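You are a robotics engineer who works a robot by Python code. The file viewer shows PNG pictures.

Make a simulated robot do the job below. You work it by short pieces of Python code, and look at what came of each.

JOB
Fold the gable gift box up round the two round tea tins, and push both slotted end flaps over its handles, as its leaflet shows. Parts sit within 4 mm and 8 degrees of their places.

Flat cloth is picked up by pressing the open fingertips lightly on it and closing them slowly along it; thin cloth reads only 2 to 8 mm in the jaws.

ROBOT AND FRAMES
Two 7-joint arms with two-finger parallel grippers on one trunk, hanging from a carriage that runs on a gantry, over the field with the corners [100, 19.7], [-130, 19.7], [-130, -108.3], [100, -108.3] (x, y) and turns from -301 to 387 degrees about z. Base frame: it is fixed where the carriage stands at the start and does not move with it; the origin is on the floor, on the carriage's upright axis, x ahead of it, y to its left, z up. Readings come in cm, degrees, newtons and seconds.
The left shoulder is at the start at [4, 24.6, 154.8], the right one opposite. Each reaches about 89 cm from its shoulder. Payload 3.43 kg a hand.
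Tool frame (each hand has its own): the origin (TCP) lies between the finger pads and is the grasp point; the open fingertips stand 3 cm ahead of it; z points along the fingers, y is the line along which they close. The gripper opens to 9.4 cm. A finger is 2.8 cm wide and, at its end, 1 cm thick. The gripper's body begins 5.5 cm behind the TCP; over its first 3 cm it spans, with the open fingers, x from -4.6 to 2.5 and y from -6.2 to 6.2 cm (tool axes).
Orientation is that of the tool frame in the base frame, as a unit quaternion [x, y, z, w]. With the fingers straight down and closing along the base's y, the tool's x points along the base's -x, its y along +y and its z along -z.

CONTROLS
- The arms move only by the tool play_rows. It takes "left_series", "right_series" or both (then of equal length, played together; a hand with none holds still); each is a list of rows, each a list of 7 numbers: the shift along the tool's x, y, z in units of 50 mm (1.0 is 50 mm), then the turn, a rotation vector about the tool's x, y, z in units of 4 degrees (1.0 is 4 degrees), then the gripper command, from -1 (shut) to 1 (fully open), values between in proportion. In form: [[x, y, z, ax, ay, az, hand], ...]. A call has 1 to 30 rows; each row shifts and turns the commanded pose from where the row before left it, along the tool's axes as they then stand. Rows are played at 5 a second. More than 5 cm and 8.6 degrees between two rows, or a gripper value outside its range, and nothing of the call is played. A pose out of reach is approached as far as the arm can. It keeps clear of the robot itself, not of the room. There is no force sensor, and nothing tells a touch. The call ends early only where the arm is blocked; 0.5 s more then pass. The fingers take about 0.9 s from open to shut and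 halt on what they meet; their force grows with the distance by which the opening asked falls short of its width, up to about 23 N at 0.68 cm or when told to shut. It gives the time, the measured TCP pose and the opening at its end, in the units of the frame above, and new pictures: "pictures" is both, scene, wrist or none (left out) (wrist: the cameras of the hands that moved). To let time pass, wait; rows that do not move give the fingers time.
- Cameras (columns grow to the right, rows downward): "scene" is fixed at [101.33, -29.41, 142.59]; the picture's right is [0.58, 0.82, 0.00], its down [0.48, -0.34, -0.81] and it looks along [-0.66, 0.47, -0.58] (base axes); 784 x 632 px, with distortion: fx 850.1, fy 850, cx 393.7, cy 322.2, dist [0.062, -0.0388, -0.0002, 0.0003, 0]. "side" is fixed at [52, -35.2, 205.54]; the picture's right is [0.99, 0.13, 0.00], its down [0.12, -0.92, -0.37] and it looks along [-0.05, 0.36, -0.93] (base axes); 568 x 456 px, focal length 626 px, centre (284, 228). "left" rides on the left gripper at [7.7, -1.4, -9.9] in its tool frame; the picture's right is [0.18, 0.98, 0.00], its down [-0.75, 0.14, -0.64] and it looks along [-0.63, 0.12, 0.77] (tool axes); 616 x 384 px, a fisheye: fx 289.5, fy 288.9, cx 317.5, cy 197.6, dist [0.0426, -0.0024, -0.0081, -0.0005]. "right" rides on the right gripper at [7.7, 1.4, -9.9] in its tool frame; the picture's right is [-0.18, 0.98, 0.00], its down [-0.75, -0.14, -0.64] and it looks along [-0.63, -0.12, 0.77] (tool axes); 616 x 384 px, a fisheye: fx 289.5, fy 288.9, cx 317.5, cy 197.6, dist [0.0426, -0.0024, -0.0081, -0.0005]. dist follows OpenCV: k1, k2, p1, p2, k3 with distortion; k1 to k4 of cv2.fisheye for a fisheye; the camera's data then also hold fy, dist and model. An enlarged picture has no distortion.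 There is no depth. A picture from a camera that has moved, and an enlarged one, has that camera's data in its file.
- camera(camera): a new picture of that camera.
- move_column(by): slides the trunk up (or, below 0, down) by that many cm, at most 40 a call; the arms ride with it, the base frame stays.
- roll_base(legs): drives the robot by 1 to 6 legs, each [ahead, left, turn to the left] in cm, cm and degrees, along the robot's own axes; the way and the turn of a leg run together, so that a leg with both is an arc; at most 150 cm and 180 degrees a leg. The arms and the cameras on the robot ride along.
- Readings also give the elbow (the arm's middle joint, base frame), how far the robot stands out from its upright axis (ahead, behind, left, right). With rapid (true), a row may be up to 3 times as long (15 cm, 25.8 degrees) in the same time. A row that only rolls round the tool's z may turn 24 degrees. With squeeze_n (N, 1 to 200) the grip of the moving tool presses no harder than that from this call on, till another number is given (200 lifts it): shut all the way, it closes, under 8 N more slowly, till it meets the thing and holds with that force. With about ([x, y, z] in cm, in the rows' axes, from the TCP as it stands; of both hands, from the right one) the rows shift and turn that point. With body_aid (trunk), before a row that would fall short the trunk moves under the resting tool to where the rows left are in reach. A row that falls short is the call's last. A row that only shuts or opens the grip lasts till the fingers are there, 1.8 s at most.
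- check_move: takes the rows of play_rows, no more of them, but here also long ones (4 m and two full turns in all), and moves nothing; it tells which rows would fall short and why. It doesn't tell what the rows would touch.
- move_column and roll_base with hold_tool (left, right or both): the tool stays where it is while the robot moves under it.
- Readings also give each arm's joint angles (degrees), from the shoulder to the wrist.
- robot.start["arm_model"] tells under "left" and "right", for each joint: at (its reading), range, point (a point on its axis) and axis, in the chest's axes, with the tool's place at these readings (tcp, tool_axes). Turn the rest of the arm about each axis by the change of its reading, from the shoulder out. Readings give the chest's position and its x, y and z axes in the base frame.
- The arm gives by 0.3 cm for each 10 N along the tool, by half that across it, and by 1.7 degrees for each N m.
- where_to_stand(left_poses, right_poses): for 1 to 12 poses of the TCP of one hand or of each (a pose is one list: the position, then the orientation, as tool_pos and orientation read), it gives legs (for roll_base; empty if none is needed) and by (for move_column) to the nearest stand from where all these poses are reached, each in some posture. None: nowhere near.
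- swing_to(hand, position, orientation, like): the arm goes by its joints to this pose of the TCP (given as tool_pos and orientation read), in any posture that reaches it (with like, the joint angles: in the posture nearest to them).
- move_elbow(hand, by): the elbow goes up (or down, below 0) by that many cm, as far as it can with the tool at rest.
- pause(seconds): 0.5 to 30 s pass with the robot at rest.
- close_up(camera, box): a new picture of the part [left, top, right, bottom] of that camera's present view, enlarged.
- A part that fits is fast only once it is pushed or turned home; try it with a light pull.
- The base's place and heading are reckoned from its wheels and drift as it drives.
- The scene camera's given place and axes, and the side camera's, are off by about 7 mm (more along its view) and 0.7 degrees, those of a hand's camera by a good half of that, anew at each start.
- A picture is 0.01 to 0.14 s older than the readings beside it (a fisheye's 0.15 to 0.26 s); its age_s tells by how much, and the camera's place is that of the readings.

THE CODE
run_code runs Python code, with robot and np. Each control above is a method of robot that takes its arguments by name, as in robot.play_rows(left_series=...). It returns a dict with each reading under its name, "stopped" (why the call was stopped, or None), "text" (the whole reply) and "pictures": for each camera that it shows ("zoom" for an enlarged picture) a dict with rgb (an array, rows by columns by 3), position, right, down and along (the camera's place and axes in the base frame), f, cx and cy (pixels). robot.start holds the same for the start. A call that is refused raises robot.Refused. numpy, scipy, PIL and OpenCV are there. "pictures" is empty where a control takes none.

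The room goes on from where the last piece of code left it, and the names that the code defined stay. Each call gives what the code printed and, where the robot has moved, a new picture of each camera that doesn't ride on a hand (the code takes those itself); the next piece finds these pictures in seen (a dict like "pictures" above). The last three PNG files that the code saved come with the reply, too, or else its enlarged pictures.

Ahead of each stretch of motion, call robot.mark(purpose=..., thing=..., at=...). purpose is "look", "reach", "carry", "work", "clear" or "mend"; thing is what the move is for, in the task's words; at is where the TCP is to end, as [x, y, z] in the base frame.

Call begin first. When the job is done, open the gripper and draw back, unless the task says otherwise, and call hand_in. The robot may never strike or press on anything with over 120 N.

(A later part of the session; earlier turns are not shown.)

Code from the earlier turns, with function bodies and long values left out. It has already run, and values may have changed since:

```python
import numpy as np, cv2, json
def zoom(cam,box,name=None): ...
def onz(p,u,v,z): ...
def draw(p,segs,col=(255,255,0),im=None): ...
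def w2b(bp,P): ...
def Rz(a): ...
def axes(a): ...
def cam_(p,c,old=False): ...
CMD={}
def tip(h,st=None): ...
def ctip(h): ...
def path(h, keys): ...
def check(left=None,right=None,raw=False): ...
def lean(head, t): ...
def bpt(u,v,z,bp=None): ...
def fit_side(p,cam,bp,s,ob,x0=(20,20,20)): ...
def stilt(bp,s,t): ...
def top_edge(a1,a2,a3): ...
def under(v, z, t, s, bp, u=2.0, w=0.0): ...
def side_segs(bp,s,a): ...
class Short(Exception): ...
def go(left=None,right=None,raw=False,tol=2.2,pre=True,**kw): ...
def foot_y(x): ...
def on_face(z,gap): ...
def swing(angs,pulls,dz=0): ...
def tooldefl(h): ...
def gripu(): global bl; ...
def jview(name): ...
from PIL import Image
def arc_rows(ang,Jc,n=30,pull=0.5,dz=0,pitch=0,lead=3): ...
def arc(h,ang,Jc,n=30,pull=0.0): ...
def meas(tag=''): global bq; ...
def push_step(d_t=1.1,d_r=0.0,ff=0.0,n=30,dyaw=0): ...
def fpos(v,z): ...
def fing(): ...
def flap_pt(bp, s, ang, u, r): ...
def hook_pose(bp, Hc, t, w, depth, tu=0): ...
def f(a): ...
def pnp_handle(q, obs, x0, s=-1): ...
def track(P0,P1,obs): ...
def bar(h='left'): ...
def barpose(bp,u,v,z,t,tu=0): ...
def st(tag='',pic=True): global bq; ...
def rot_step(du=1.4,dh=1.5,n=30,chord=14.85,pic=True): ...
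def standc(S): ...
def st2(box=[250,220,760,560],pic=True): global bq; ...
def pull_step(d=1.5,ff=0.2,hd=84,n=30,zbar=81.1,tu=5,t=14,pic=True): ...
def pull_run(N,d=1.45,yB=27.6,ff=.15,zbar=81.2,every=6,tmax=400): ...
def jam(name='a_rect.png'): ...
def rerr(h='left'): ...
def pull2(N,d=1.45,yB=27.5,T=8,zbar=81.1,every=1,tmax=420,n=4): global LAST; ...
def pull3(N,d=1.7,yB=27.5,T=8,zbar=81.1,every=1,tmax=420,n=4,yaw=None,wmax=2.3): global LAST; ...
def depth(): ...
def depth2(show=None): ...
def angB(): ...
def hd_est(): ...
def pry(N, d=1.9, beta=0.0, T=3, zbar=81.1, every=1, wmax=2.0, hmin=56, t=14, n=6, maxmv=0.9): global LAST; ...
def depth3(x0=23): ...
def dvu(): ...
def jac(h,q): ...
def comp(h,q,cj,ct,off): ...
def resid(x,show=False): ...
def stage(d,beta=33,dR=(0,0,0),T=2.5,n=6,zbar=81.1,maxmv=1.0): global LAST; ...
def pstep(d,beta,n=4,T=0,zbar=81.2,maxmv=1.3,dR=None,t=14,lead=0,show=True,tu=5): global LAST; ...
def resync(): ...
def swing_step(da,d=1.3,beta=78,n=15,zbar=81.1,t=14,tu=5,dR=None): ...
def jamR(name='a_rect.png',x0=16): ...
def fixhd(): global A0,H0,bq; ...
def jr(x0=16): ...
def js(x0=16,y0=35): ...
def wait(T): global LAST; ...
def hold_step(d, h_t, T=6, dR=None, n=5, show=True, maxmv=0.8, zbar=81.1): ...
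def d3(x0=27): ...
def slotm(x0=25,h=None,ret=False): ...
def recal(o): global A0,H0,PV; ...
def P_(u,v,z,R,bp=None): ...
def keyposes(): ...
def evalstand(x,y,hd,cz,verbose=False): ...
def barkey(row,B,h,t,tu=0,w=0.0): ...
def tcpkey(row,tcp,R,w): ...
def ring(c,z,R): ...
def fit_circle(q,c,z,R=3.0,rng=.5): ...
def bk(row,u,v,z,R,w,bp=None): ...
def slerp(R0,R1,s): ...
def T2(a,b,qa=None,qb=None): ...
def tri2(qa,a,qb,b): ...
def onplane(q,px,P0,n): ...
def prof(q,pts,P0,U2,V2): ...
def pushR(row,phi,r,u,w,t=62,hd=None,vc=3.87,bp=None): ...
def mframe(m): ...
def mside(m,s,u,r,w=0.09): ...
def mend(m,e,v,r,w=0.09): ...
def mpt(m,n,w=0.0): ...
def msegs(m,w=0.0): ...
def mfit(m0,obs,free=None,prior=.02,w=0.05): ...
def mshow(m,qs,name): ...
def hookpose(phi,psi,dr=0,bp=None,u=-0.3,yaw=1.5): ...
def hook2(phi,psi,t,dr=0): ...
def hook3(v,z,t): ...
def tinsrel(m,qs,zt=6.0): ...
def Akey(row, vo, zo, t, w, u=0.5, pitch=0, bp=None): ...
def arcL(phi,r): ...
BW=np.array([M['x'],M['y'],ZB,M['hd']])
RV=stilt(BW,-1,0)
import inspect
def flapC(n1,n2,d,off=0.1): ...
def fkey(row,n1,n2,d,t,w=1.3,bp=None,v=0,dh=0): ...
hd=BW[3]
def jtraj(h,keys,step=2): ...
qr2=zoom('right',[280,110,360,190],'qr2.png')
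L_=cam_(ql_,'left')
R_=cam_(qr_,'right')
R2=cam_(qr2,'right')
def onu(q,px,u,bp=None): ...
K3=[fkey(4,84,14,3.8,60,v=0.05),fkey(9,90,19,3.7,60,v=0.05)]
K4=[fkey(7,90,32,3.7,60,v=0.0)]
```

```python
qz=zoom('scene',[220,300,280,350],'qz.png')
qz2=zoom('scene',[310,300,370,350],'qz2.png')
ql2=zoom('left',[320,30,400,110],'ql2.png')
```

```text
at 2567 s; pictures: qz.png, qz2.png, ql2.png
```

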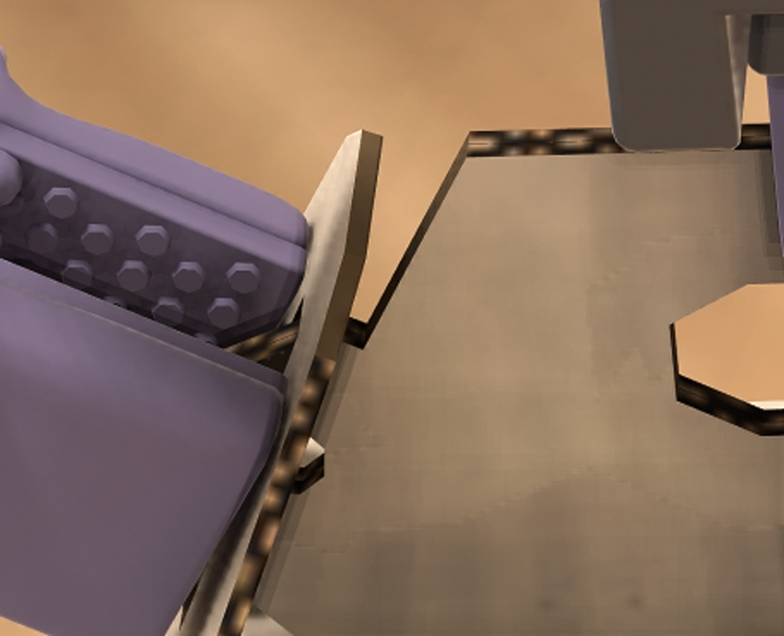

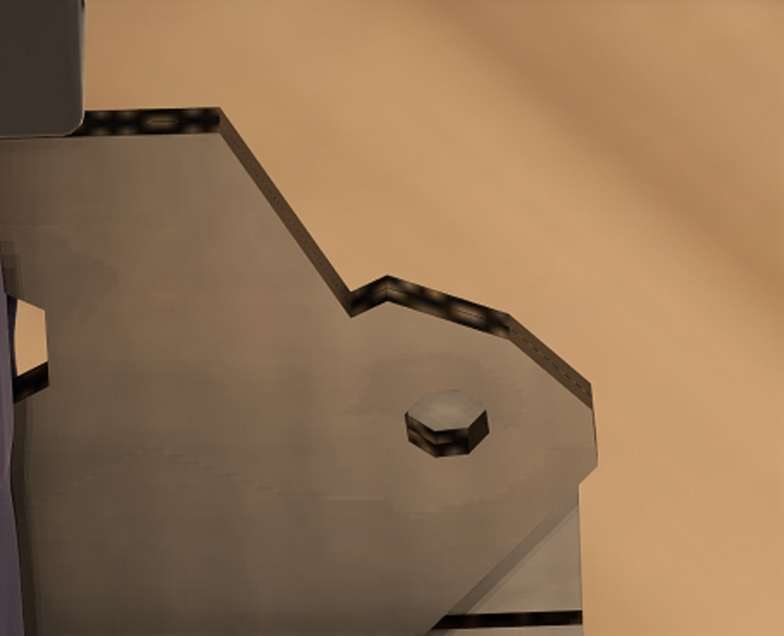

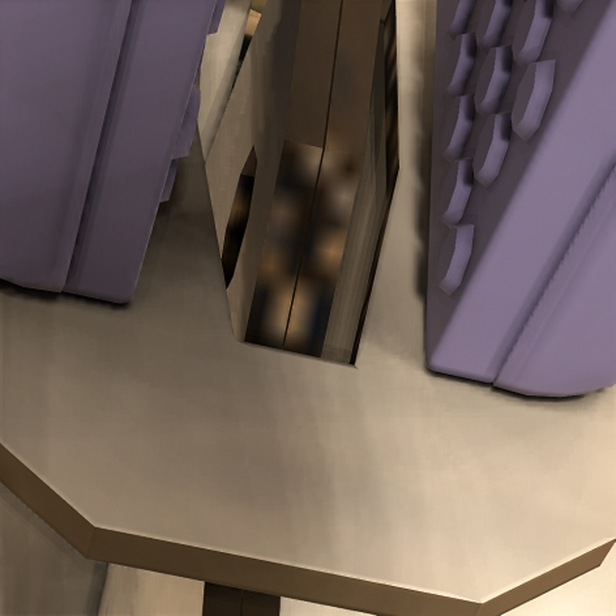

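```python
robot.mark(purpose='work',thing='handles, to let the near end flap snap over',at=list(bpt(0.1,-0.05,78+6.9+3,BW)))
r=go(left=[bk(4,0.1,-0.05,6.9,RV,0)],pictures='wrist')
qa_=zoom('scene',[190,290,320,400],'qa.png')
qz=zoom('scene',[220,300,280,350],'qz.png')
ql_=zoom('left',[250,0,450,180],'ql.png')
for h in('left','right'):print(w2b(BW,tip(h)),tip(h)[2]-78,w2b(BW,ctip(h)),ctip(h)[2]-78)
```

```text
t 2568.4 stopped None chest [4.93, -14.69, 148.75]
left tip [34.57  5.85 85.4 ] err [0.14 0.22 0.5 ] rot err [-0.15 -0.21  0.26] w 0.77 q [45.9, -2.9, -91.8, 59.0, -63.9, -36.9, 156.2]
[[ 0.36 -0.04]] 7.4000299799134694 [[ 0.1  -0.05]] 6.900000000000006
[[-5.77 -0.01]] 9.816514348565136 [[-5.52 -0.  ]] 9.631539397660774
at 2568 s; pictures: scene, side, qa.png, qz.png, ql.png
```

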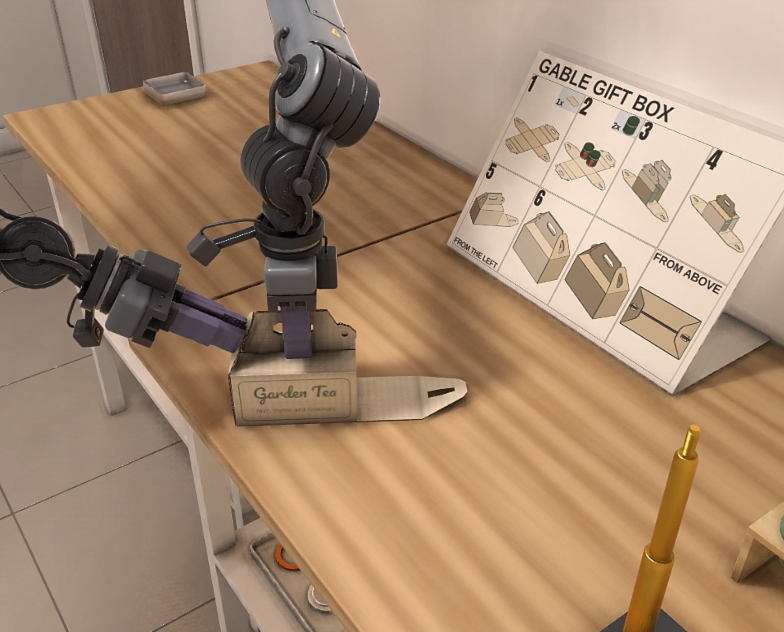

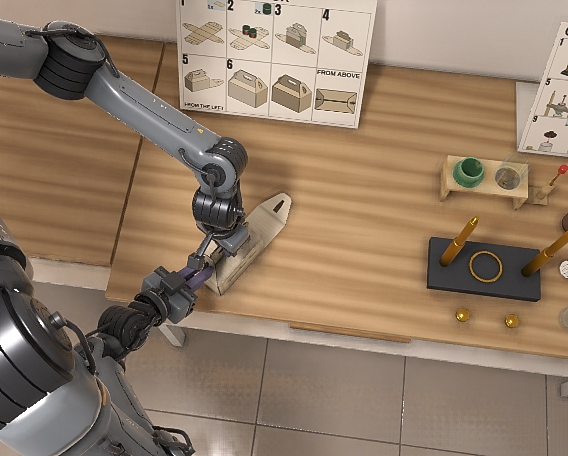

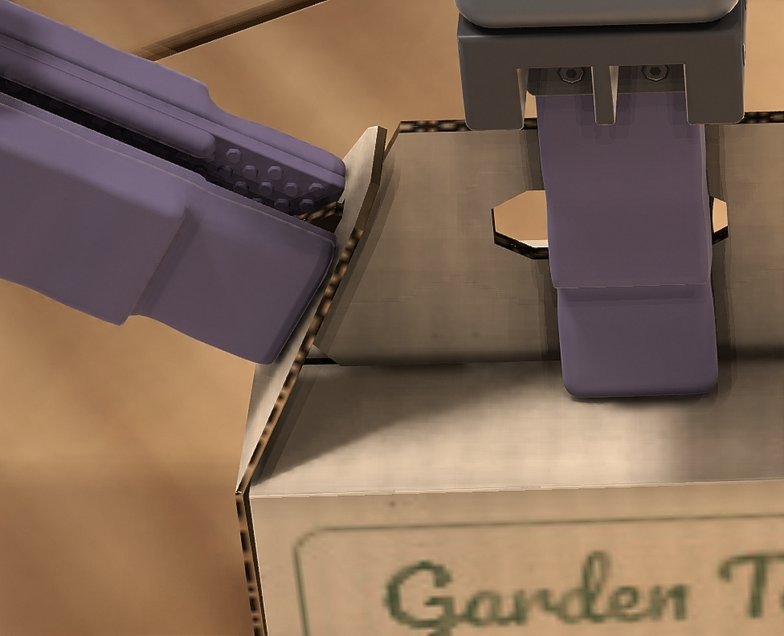

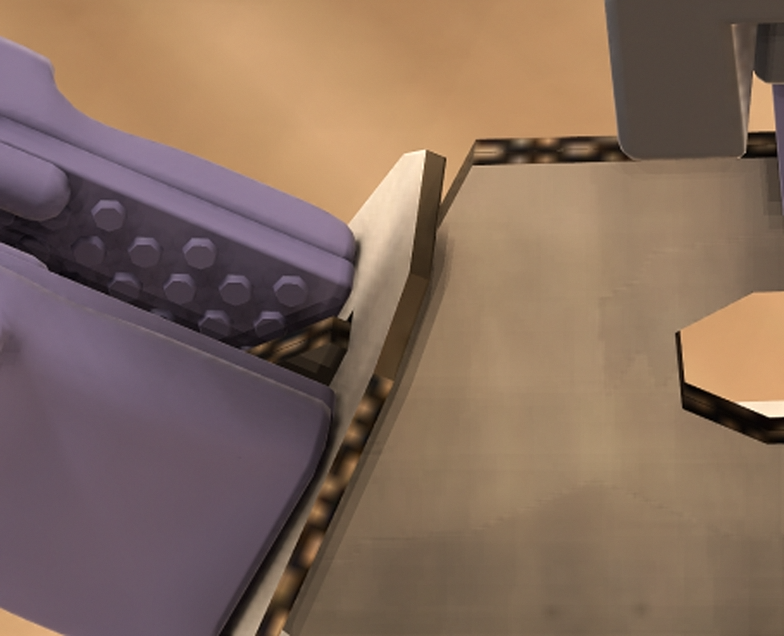

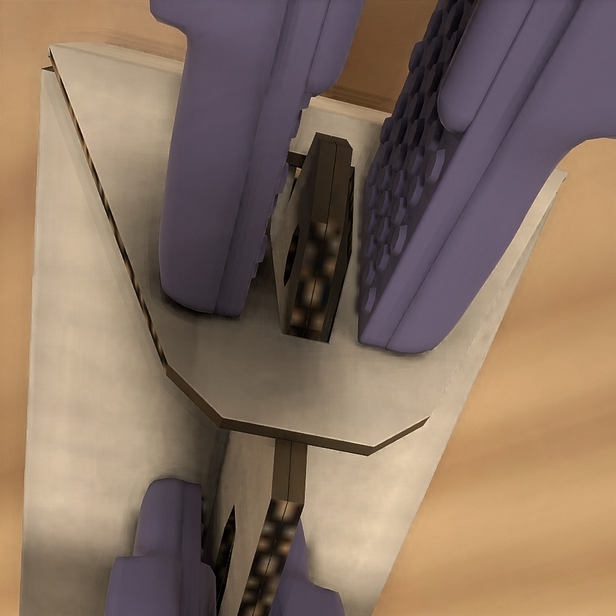

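```python
kr=fkey(3,90,32,3.7,60,v=0.0)
back=bk(9,-8.6,0,11.2,lean(hd,60),1.3)
robot.mark(purpose='clear',thing='near slotted end flap',at=list(back[1]-3*back[2][:,2]))
r=go(left=[bk(3,0.2,-0.05,7.5,RV,0)],right=[kr,back],pictures='wrist')
qa_=zoom('scene',[190,290,320,400],'qa.png')
qz=zoom('scene',[220,300,280,350],'qz.png')
ql_=zoom('left',[250,0,450,180],'ql.png')
for h in('left','right'):print(w2b(BW,tip(h)),tip(h)[2]-78,w2b(BW,ctip(h)),ctip(h)[2]-78)
```

```text
t 2570.6 stopped None chest [4.8, -14.6, 148.83]
left tip [34.4   5.84 85.55] err [-0.09  0.13  0.05] rot err [-0.15 -0.21  0.31] w 0.77 q [45.9, -2.7, -91.5, 59.6, -64.4, -37.3, 156.7]
right tip [29.69 -1.54 89.21] err [-0.08  0.18  0.02] rot err [-0.13  0.18  0.25] w 1.33 q [0.6, 29.9, -96.2, 91.5, 70.2, -21.0, 30.0]
[[ 0.26 -0.18]] 7.550030032465088 [[ 0.2  -0.05]] 7.5
[[-8.5  -0.18]] 11.210579409839212 [[-8.6 -0. ]] 11.200000000000003
at 2571 s; pictures: scene, side, qa.png, qz.png, ql.png
```

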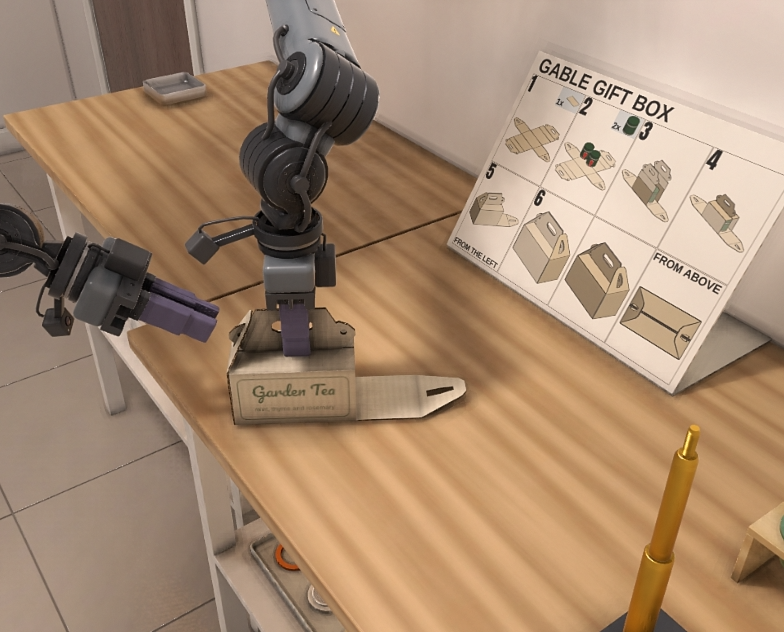

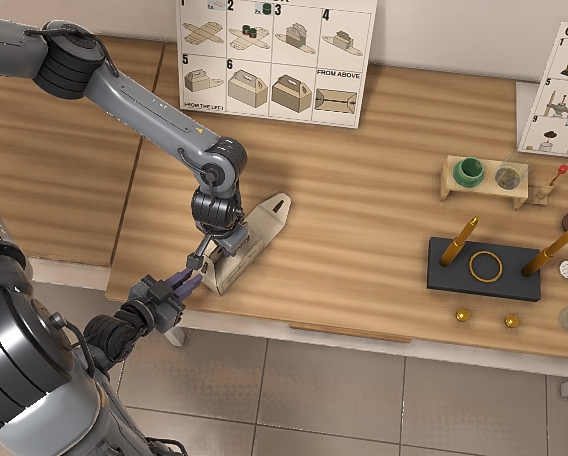

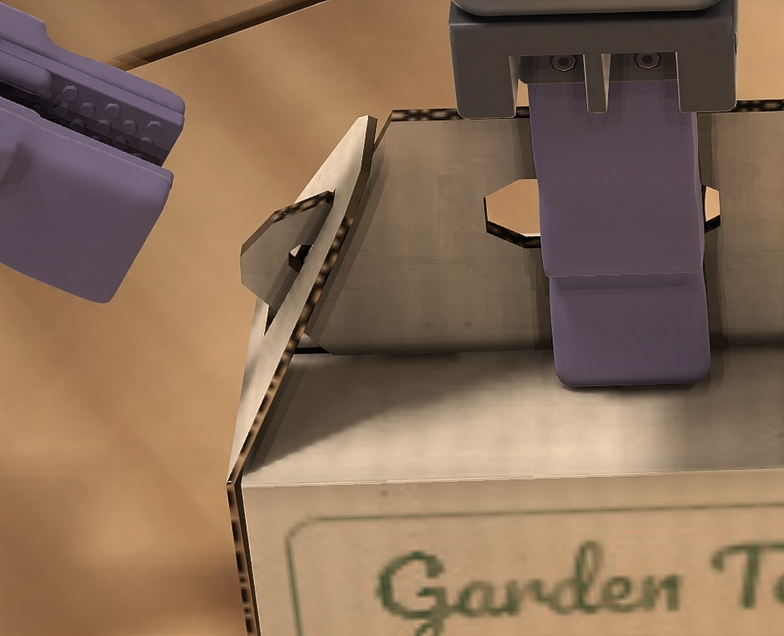

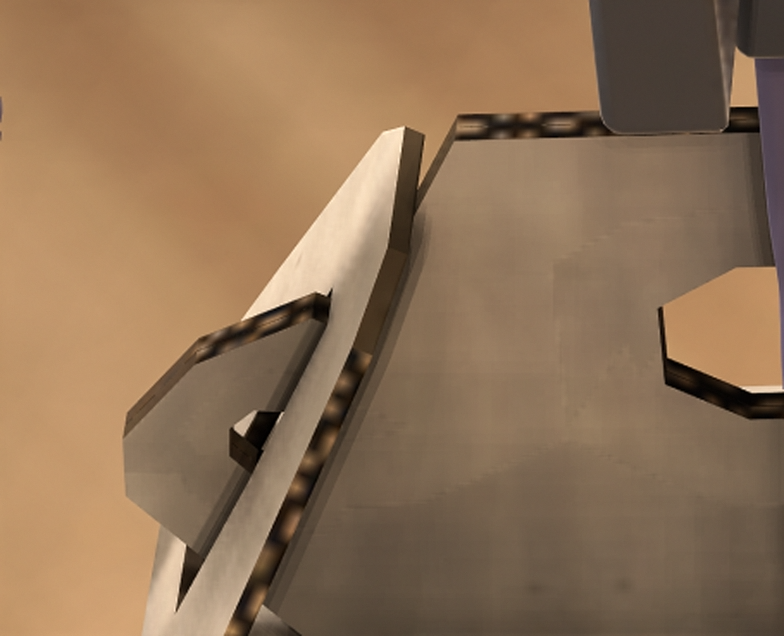

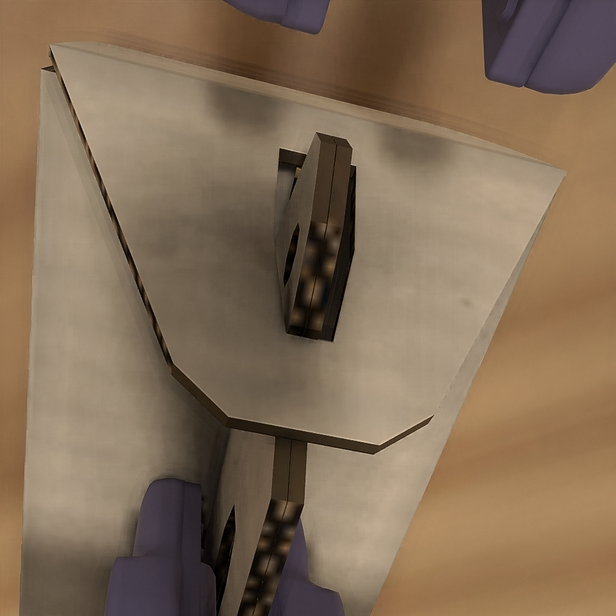

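```python
qa_=zoom('scene',[190,270,400,440],'qa.png')
qr_=zoom('right',[170,0,450,280],'qr.png')
qf=zoom('scene',[330,340,480,440],'qf.png')
```

```text
at 2571 s; pictures: qa.png, qr.png, qf.png
```

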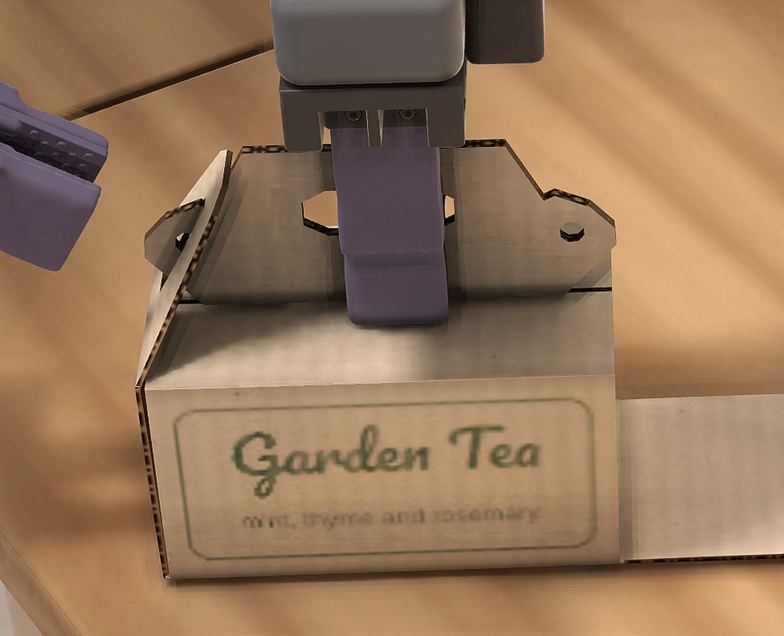

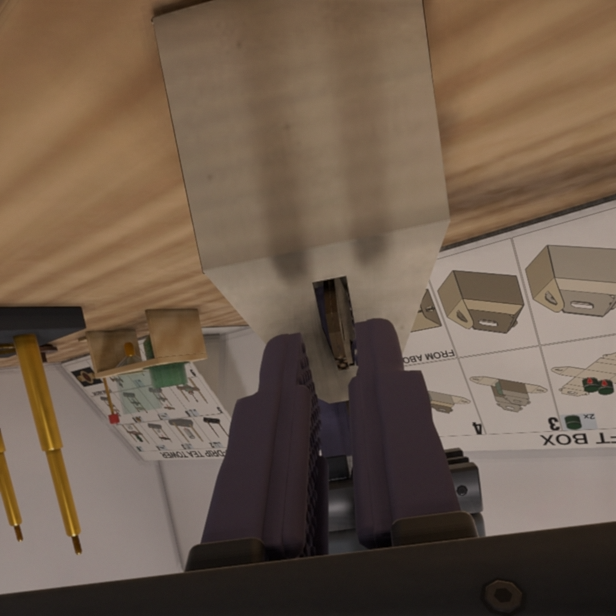

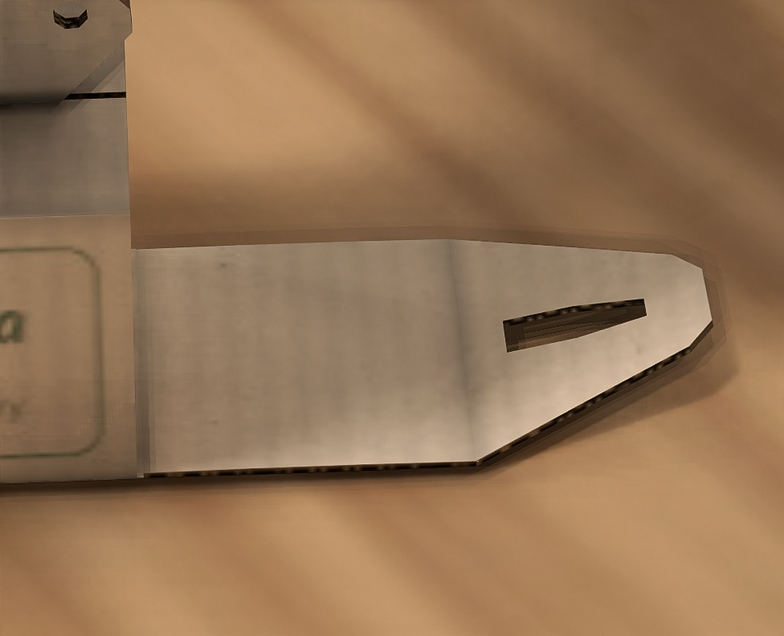

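```python
n=26
vel=np.minimum(1,np.minimum(np.arange(1,n+1)-.5,n-np.arange(n)-.5)/4);s=np.cumsum(vel)/vel.sum()
print((vel/vel.sum()*180).round(1))
p0,R0_,w0=CMD['left'];p1=bpt(-0.3,0,78+7.5+3,BW)
PL=[(p0+(p1-p0)*k,Rz(-180*k)@R0_,0) for k in s]
KR=[bk(4,-13,0,10,lean(hd,58),1.3),bk(9,-18,0,3.5,lean(hd,53),1.3),bk(14,-18.4,0,-2.2,lean(hd,50),1.3)]
PR=path('right',KR)
check(left=PL,right=PR,raw=True)
```

```text
[1.  3.1 5.1 7.2 8.2 8.2 8.2 8.2 8.2 8.2 8.2 8.2 8.2 8.2 8.2 8.2 8.2 8.2 8.2 8.2 8.2 8.2 7.2 5.1 3.1 1. ]
left_series 26 max step 0.0 turn 8.2
right_series 26 max step 1.9 turn 1.1
every row is in reach
at 2571 s; pictures: scene, side
```

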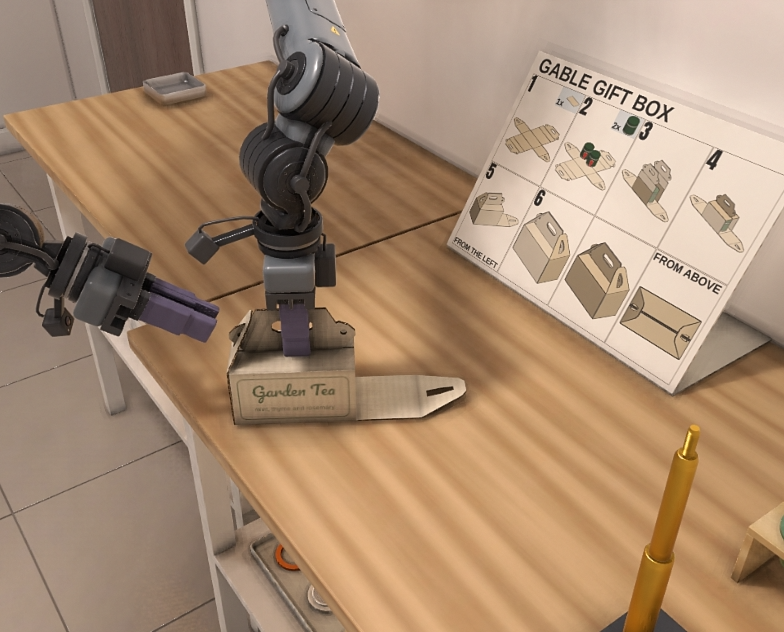

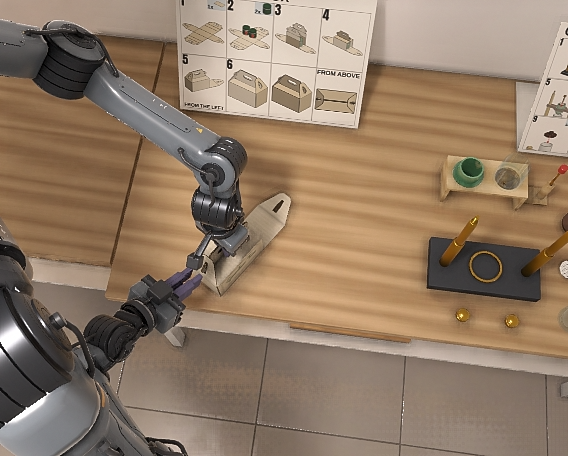

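```python
robot.mark(purpose='carry',thing='gift box, turned so that its second end flap overhangs the table',at=list(p1))
r=go(left=PL,right=PR,raw=True,pictures='wrist')
RV2=CMD['left'][1]
qa_=zoom('scene',[100,270,400,470],'qa.png')
qb_=zoom('scene',[190,270,400,440],'qb.png')
ql_=zoom('left',[250,0,450,180],'ql.png')
for h in('left','right'):print(w2b(BW,tip(h)),tip(h)[2]-78,w2b(BW,ctip(h)),ctip(h)[2]-78)
```

```text
t 2576.0 stopped None chest [4.81, -14.61, 148.85]
left tip [34.31  5.36 85.43] err [ 0.07  0.09 -0.07] rot err [-0.11  0.2   0.  ] w 0.77 q [61.5, -9.5, -121.5, 63.2, -54.6, -13.9, -1.3]
right tip [24.57 -9.96 75.94] err [0.04 0.02 0.13] rot err [ 0.13 -0.31  0.03] w 1.33 q [-9.3, 20.7, -91.1, 63.0, 60.8, -13.3, 45.9]
[[-0.19  0.  ]] 7.4300239881498555 [[-0.3 -0. ]] 7.5
[[-18.35   0.03]] -2.0571956292661895 [[-18.4  -0. ]] -2.200000000000017
at 2576 s; pictures: scene, side, qa.png, qb.png, ql.png
```

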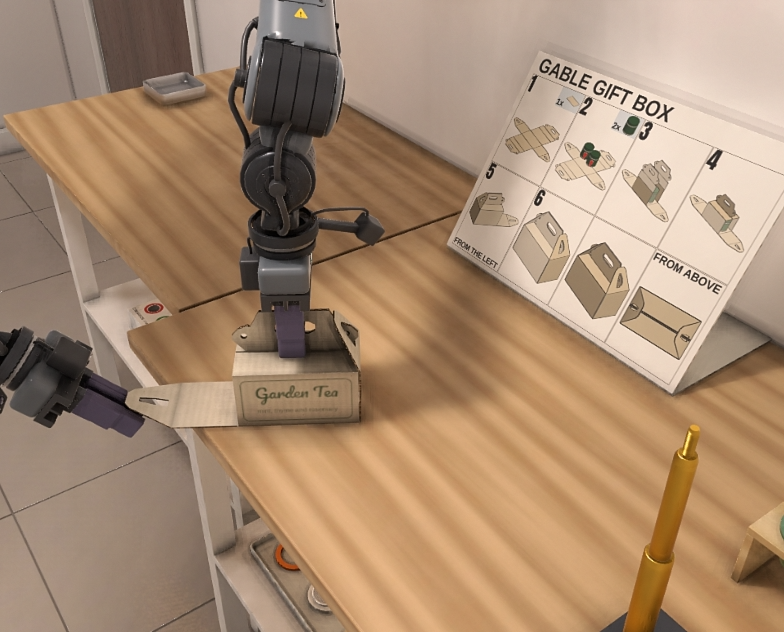

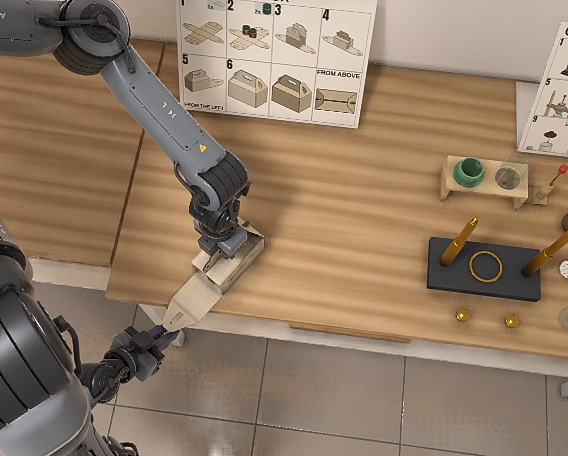

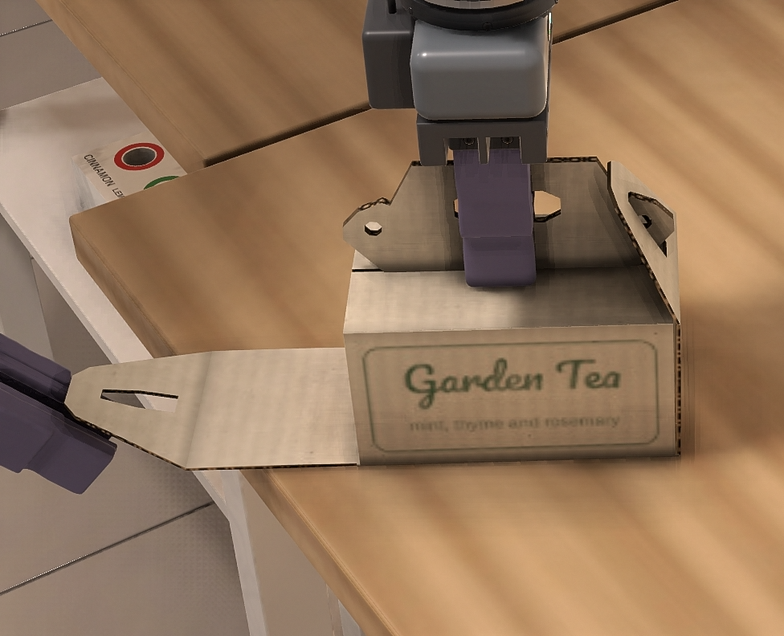

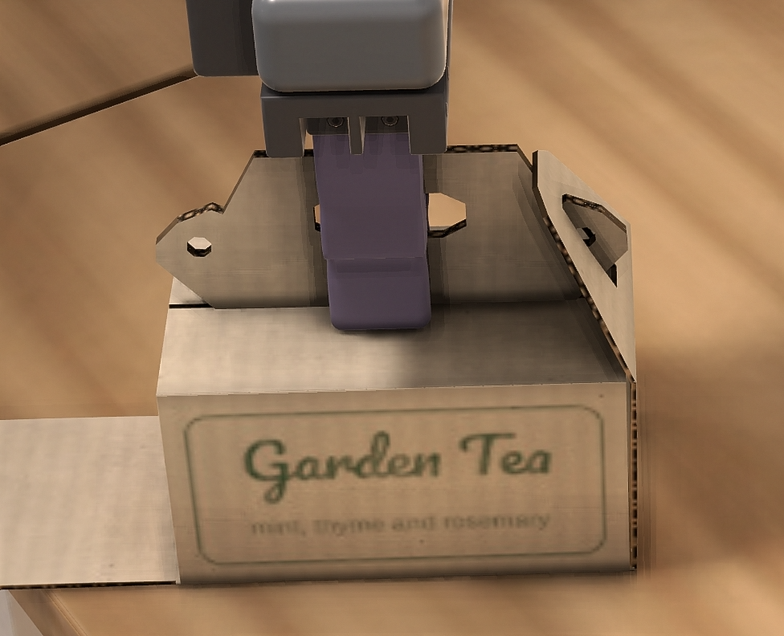

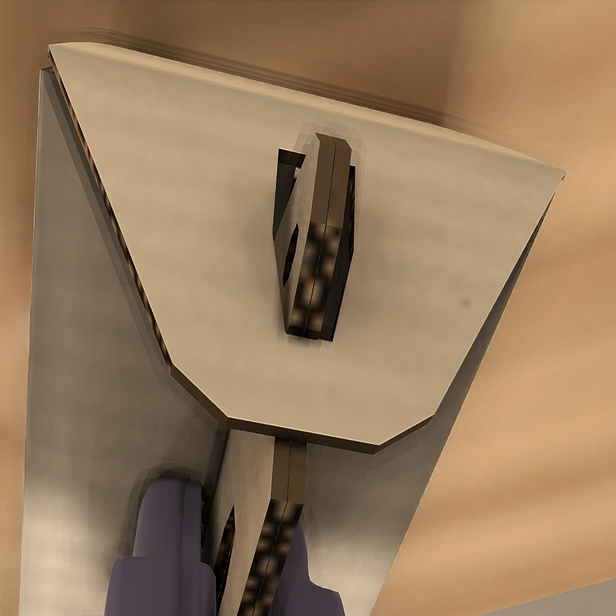

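```python
qs=zoom('side',[180,235,260,300],'qs.png')
qr_=zoom('right',[250,170,400,320],'qr.png')
```

```text
at 2576 s; pictures: qs.png, qr.png
```

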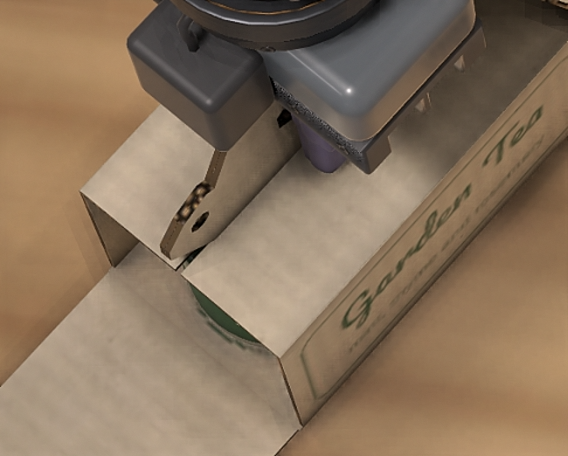

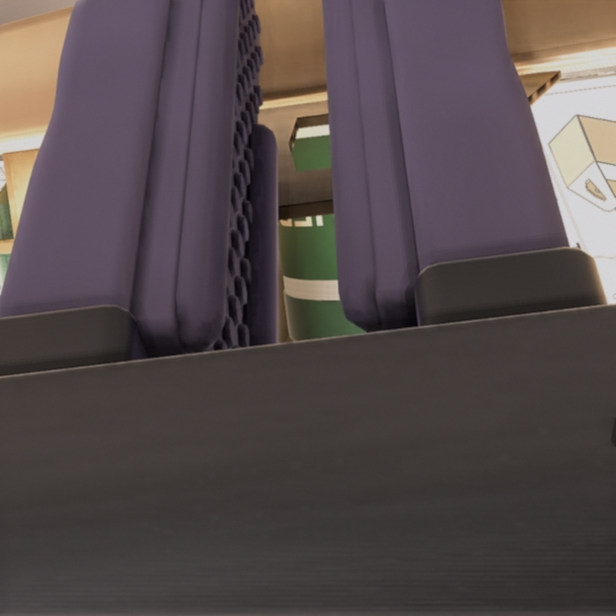

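```python
qs=zoom('side',[192,262,226,298]);S_=cam_(qs,'side')
BW2=np.array(BW,float).copy();BW2[:2]+=0.38*axes(BW[3])[0][:2]
im=S_['rgb']
th=np.radians(np.arange(0,361,10))
segs=[]
for R__,z in((2.9,78.2),(2.9,84.0)):
    pts=[bpt(-3.17+R__*np.cos(a),R__*np.sin(a),z,BW2) for a in th];segs+=list(zip(pts[:-1],pts[1:]))
for z in(78.18,85.45):
    pts=[bpt(-6.72,-3.87,z,BW2),bpt(-6.72,3.87,z,BW2)];segs.append(tuple(pts))
segs+=[(bpt(-6.72,s_*3.87,78.18,BW2),bpt(-6.72,s_*3.87,85.45,BW2)) for s_ in(-1,1)]
Image.fromarray(np.hstack([im,draw(S_,segs)])).resize((1704,684)).save('qs.png')
```

```text
at 2576 s; pictures: qs.png
```

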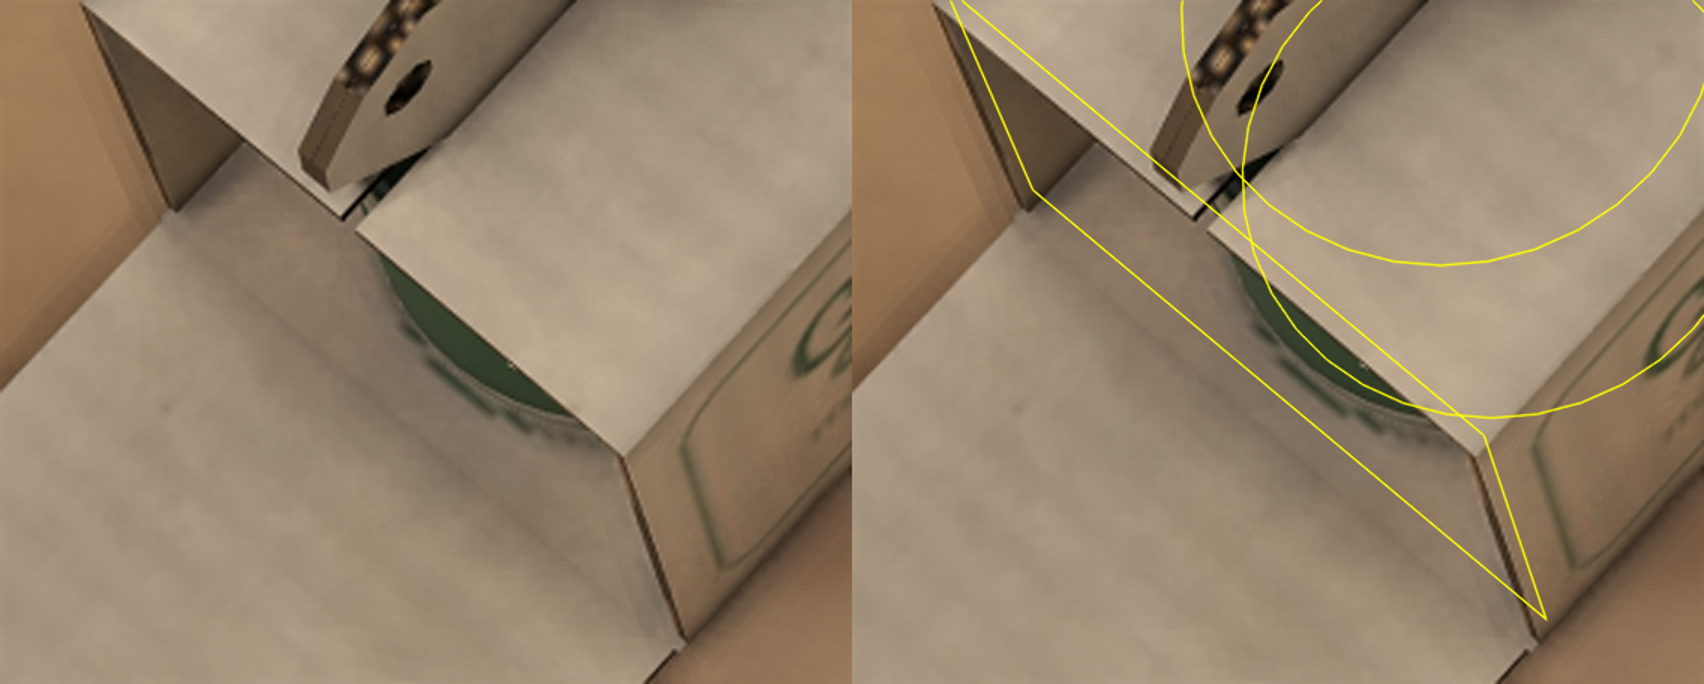

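```python
K5=[fkey(3,8,22,3.5,50,bp=BW2),fkey(7,28,28,3.5,52,bp=BW2),fkey(11,48,32,3.5,55,bp=BW2),fkey(16,70,32,3.5,58,bp=BW2)]
for k in K5: print(w2b(BW2,k[1]).round(2),round(k[1][2]-78,2))
robot.mark(purpose='work',thing='second slotted end flap',at=list(K5[-1][1]-3*K5[-1][2][:,2]))
r=go(right=K5,pictures='wrist')
qa_=zoom('scene',[170,270,400,455],'qa.png')
qr_=zoom('right',[190,40,450,290],'qr.png')
qr2=zoom('right',[280,110,360,190],'qr2.png')
for h in('left','right'):print(w2b(BW2,tip(h)),tip(h)[2]-78,w2b(BW2,ctip(h)),ctip(h)[2]-78)
```

```text
[[-17.96   0.  ]] 1.87
[[-16.1  -0. ]] 5.46
[[-13.13   0.  ]] 8.03
[[-9.33  0.  ]] 9.46
t 2579.7 stopped None chest [4.81, -14.61, 148.78]
right tip [29.51 -1.93 87.49] err [-0.09  0.09  0.03] rot err [-0.15 -0.13  0.12] w 1.33 q [-2.3, 29.3, -91.6, 89.5, 66.2, -20.0, 30.3]
[[-0.56  0.  ]] 7.4300240071061125 [[-0.68 -0.  ]] 7.5
[[-9.3  -0.13]] 9.487694871053321 [[-9.33 -0.  ]] 9.461581597662388
at 2580 s; pictures: scene, side, qa.png, qr.png, qr2.png
```

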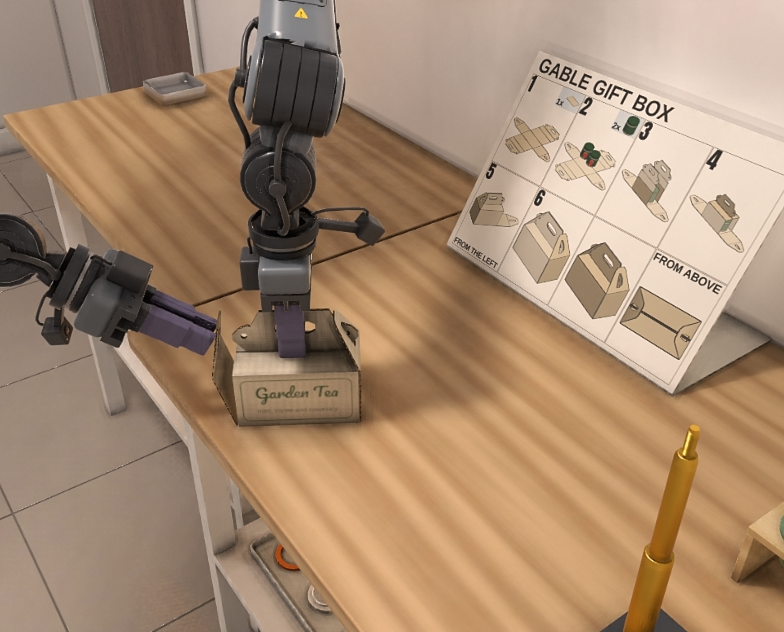

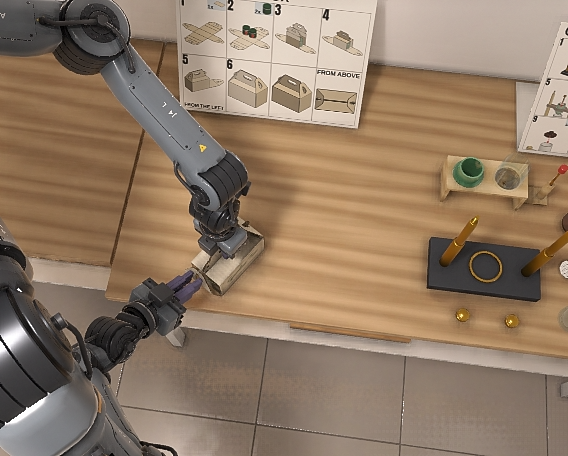

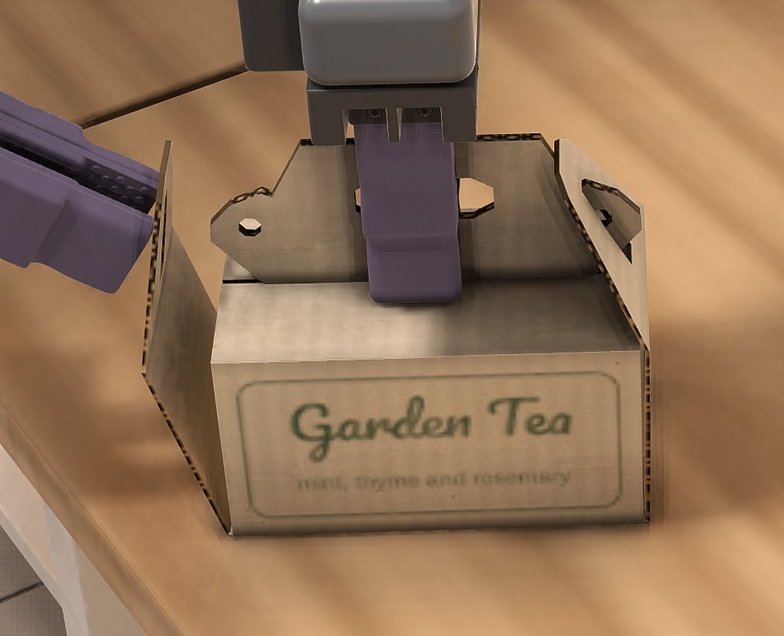

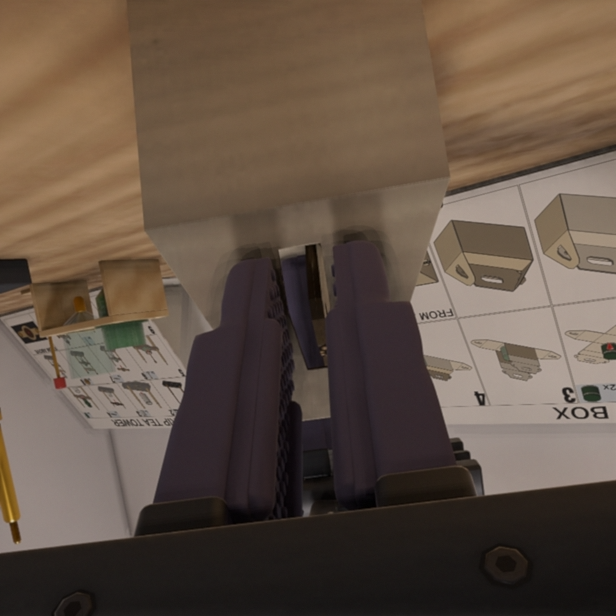

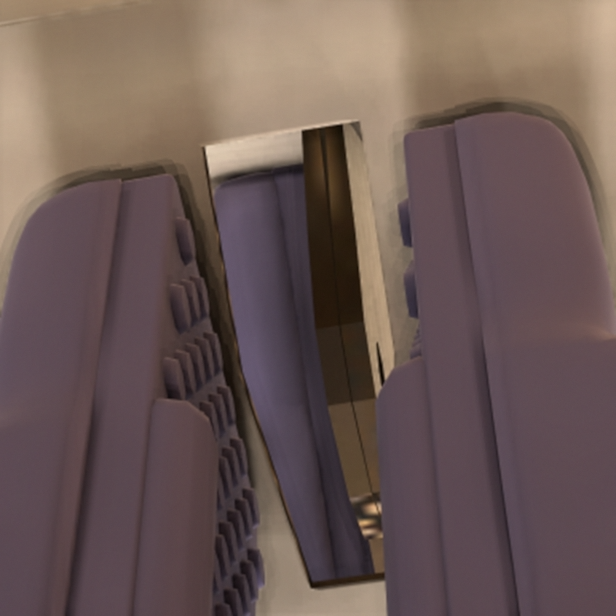

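```python
R2=cam_(qr2,'right');R_=cam_(qr_,'right');A_=cam_(qa_,'scene')
for n,px,u in [('slot R',(203,146),-9.15),('slot L',(359,121),-9.15),('slot top R',(310,587),-8.5),('ear R',(316,329),-6.85),('ear L',(363,322),-6.85),('ear2 R',(326,405),-6.85),('ear2 L',(373,398),-6.85)]:
    print(n,onu(R2,px,u,BW2))
for n,px,u in [('gR',(145,229),-9.35),('gL',(449,177),-9.35)]: print(n,onu(R_,px,u,BW2))
def onv(q,px,v,bp):
    U,V=axes(bp[3]);o=np.array(q['position']);d=np.array(q['right'])*(px[0]-q['cx'])/q['f']+np.array(q['down'])*(px[1]-q['cy'])/q['f']+np.array(q['along'])
    t=((bpt(0,v,0,bp)-o)@V)/(d@V);P=o+t*d;return np.r_[w2b(bp,P)[0],P[2]-78].round(2)
for n,px,v in [('base',(230,534),3.87),('g',(143,372),3.87),('tipL',(168,141),-1),('w',(212,364),3.96),('ear',(211,222),.2),('hole',(250,229),.2),('hook',(265,192),.2)]: print(n,onv(A_,px,v,BW2))
```

```text
slot R [-9.15  0.6   8.  ]
slot L [-9.15 -0.47  8.02]
slot top R [-8.5   0.41 11.15]
ear R [-6.85  0.22  9.28]
ear L [-6.85 -0.15  9.29]
ear2 R [-6.85  0.23  9.88]
ear2 L [-6.85 -0.14  9.89]
gR [-9.35  3.82  6.98]
gL [-9.35 -3.71  7.05]
base [-7.    3.87 -0.  ]
g [-9.01  3.87  6.97]
tipL [-8.15 -1.   12.38]
w [-6.82  3.96  7.28]
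ear [-6.93  0.2  10.03]
hole [-5.73  0.2   9.71]
hook [-5.12  0.2  11.15]
at 2580 s; pictures: none, as the robot has not moved
```

```python
K6=[fkey(4,82,27,3.5,60,v=0.08,bp=BW2),fkey(8,88,25,3.6,60,v=0.08,bp=BW2),fkey(14,90,32,3.7,60,v=0.05,bp=BW2)]
for k in K6: print(w2b(BW2,k[1]).round(2),round(k[1][2]-78,2))
robot.mark(purpose='work',thing='second slotted end flap',at=list(K6[-1][1]-3*K6[-1][2][:,2]))
r=go(right=K6,pictures='wrist')
qa_=zoom('scene',[190,270,400,440],'qa.png')
qz=zoom('scene',[223,300,283,350],'qz.png')
ql_=zoom('left',[250,0,450,180],'ql.png')
for h in('left','right'):print(w2b(BW2,tip(h)),tip(h)[2]-78,w2b(BW2,ctip(h)),ctip(h)[2]-78)
```

```text
[[-7.38  0.08]] 9.71
[[-6.34  0.08]] 9.79
[[-5.52  0.05]] 9.63
t 2582.6 stopped None chest [4.81, -14.61, 148.78]
right tip [31.46  1.09 87.64] err [-0.22 -0.07  0.02] rot err [-0.36 -0.06  0.29] w 1.35 q [0.0, 28.0, -89.6, 87.8, 63.4, -20.1, 31.2]
[[-0.32 -0.1 ]] 7.590029979913467 [[-0.68 -0.  ]] 7.5
[[-5.71 -0.11]] 9.63769052870812 [[-5.52  0.05]] 9.631539397660774
at 2583 s; pictures: scene, side, qa.png, qz.png, ql.png
```

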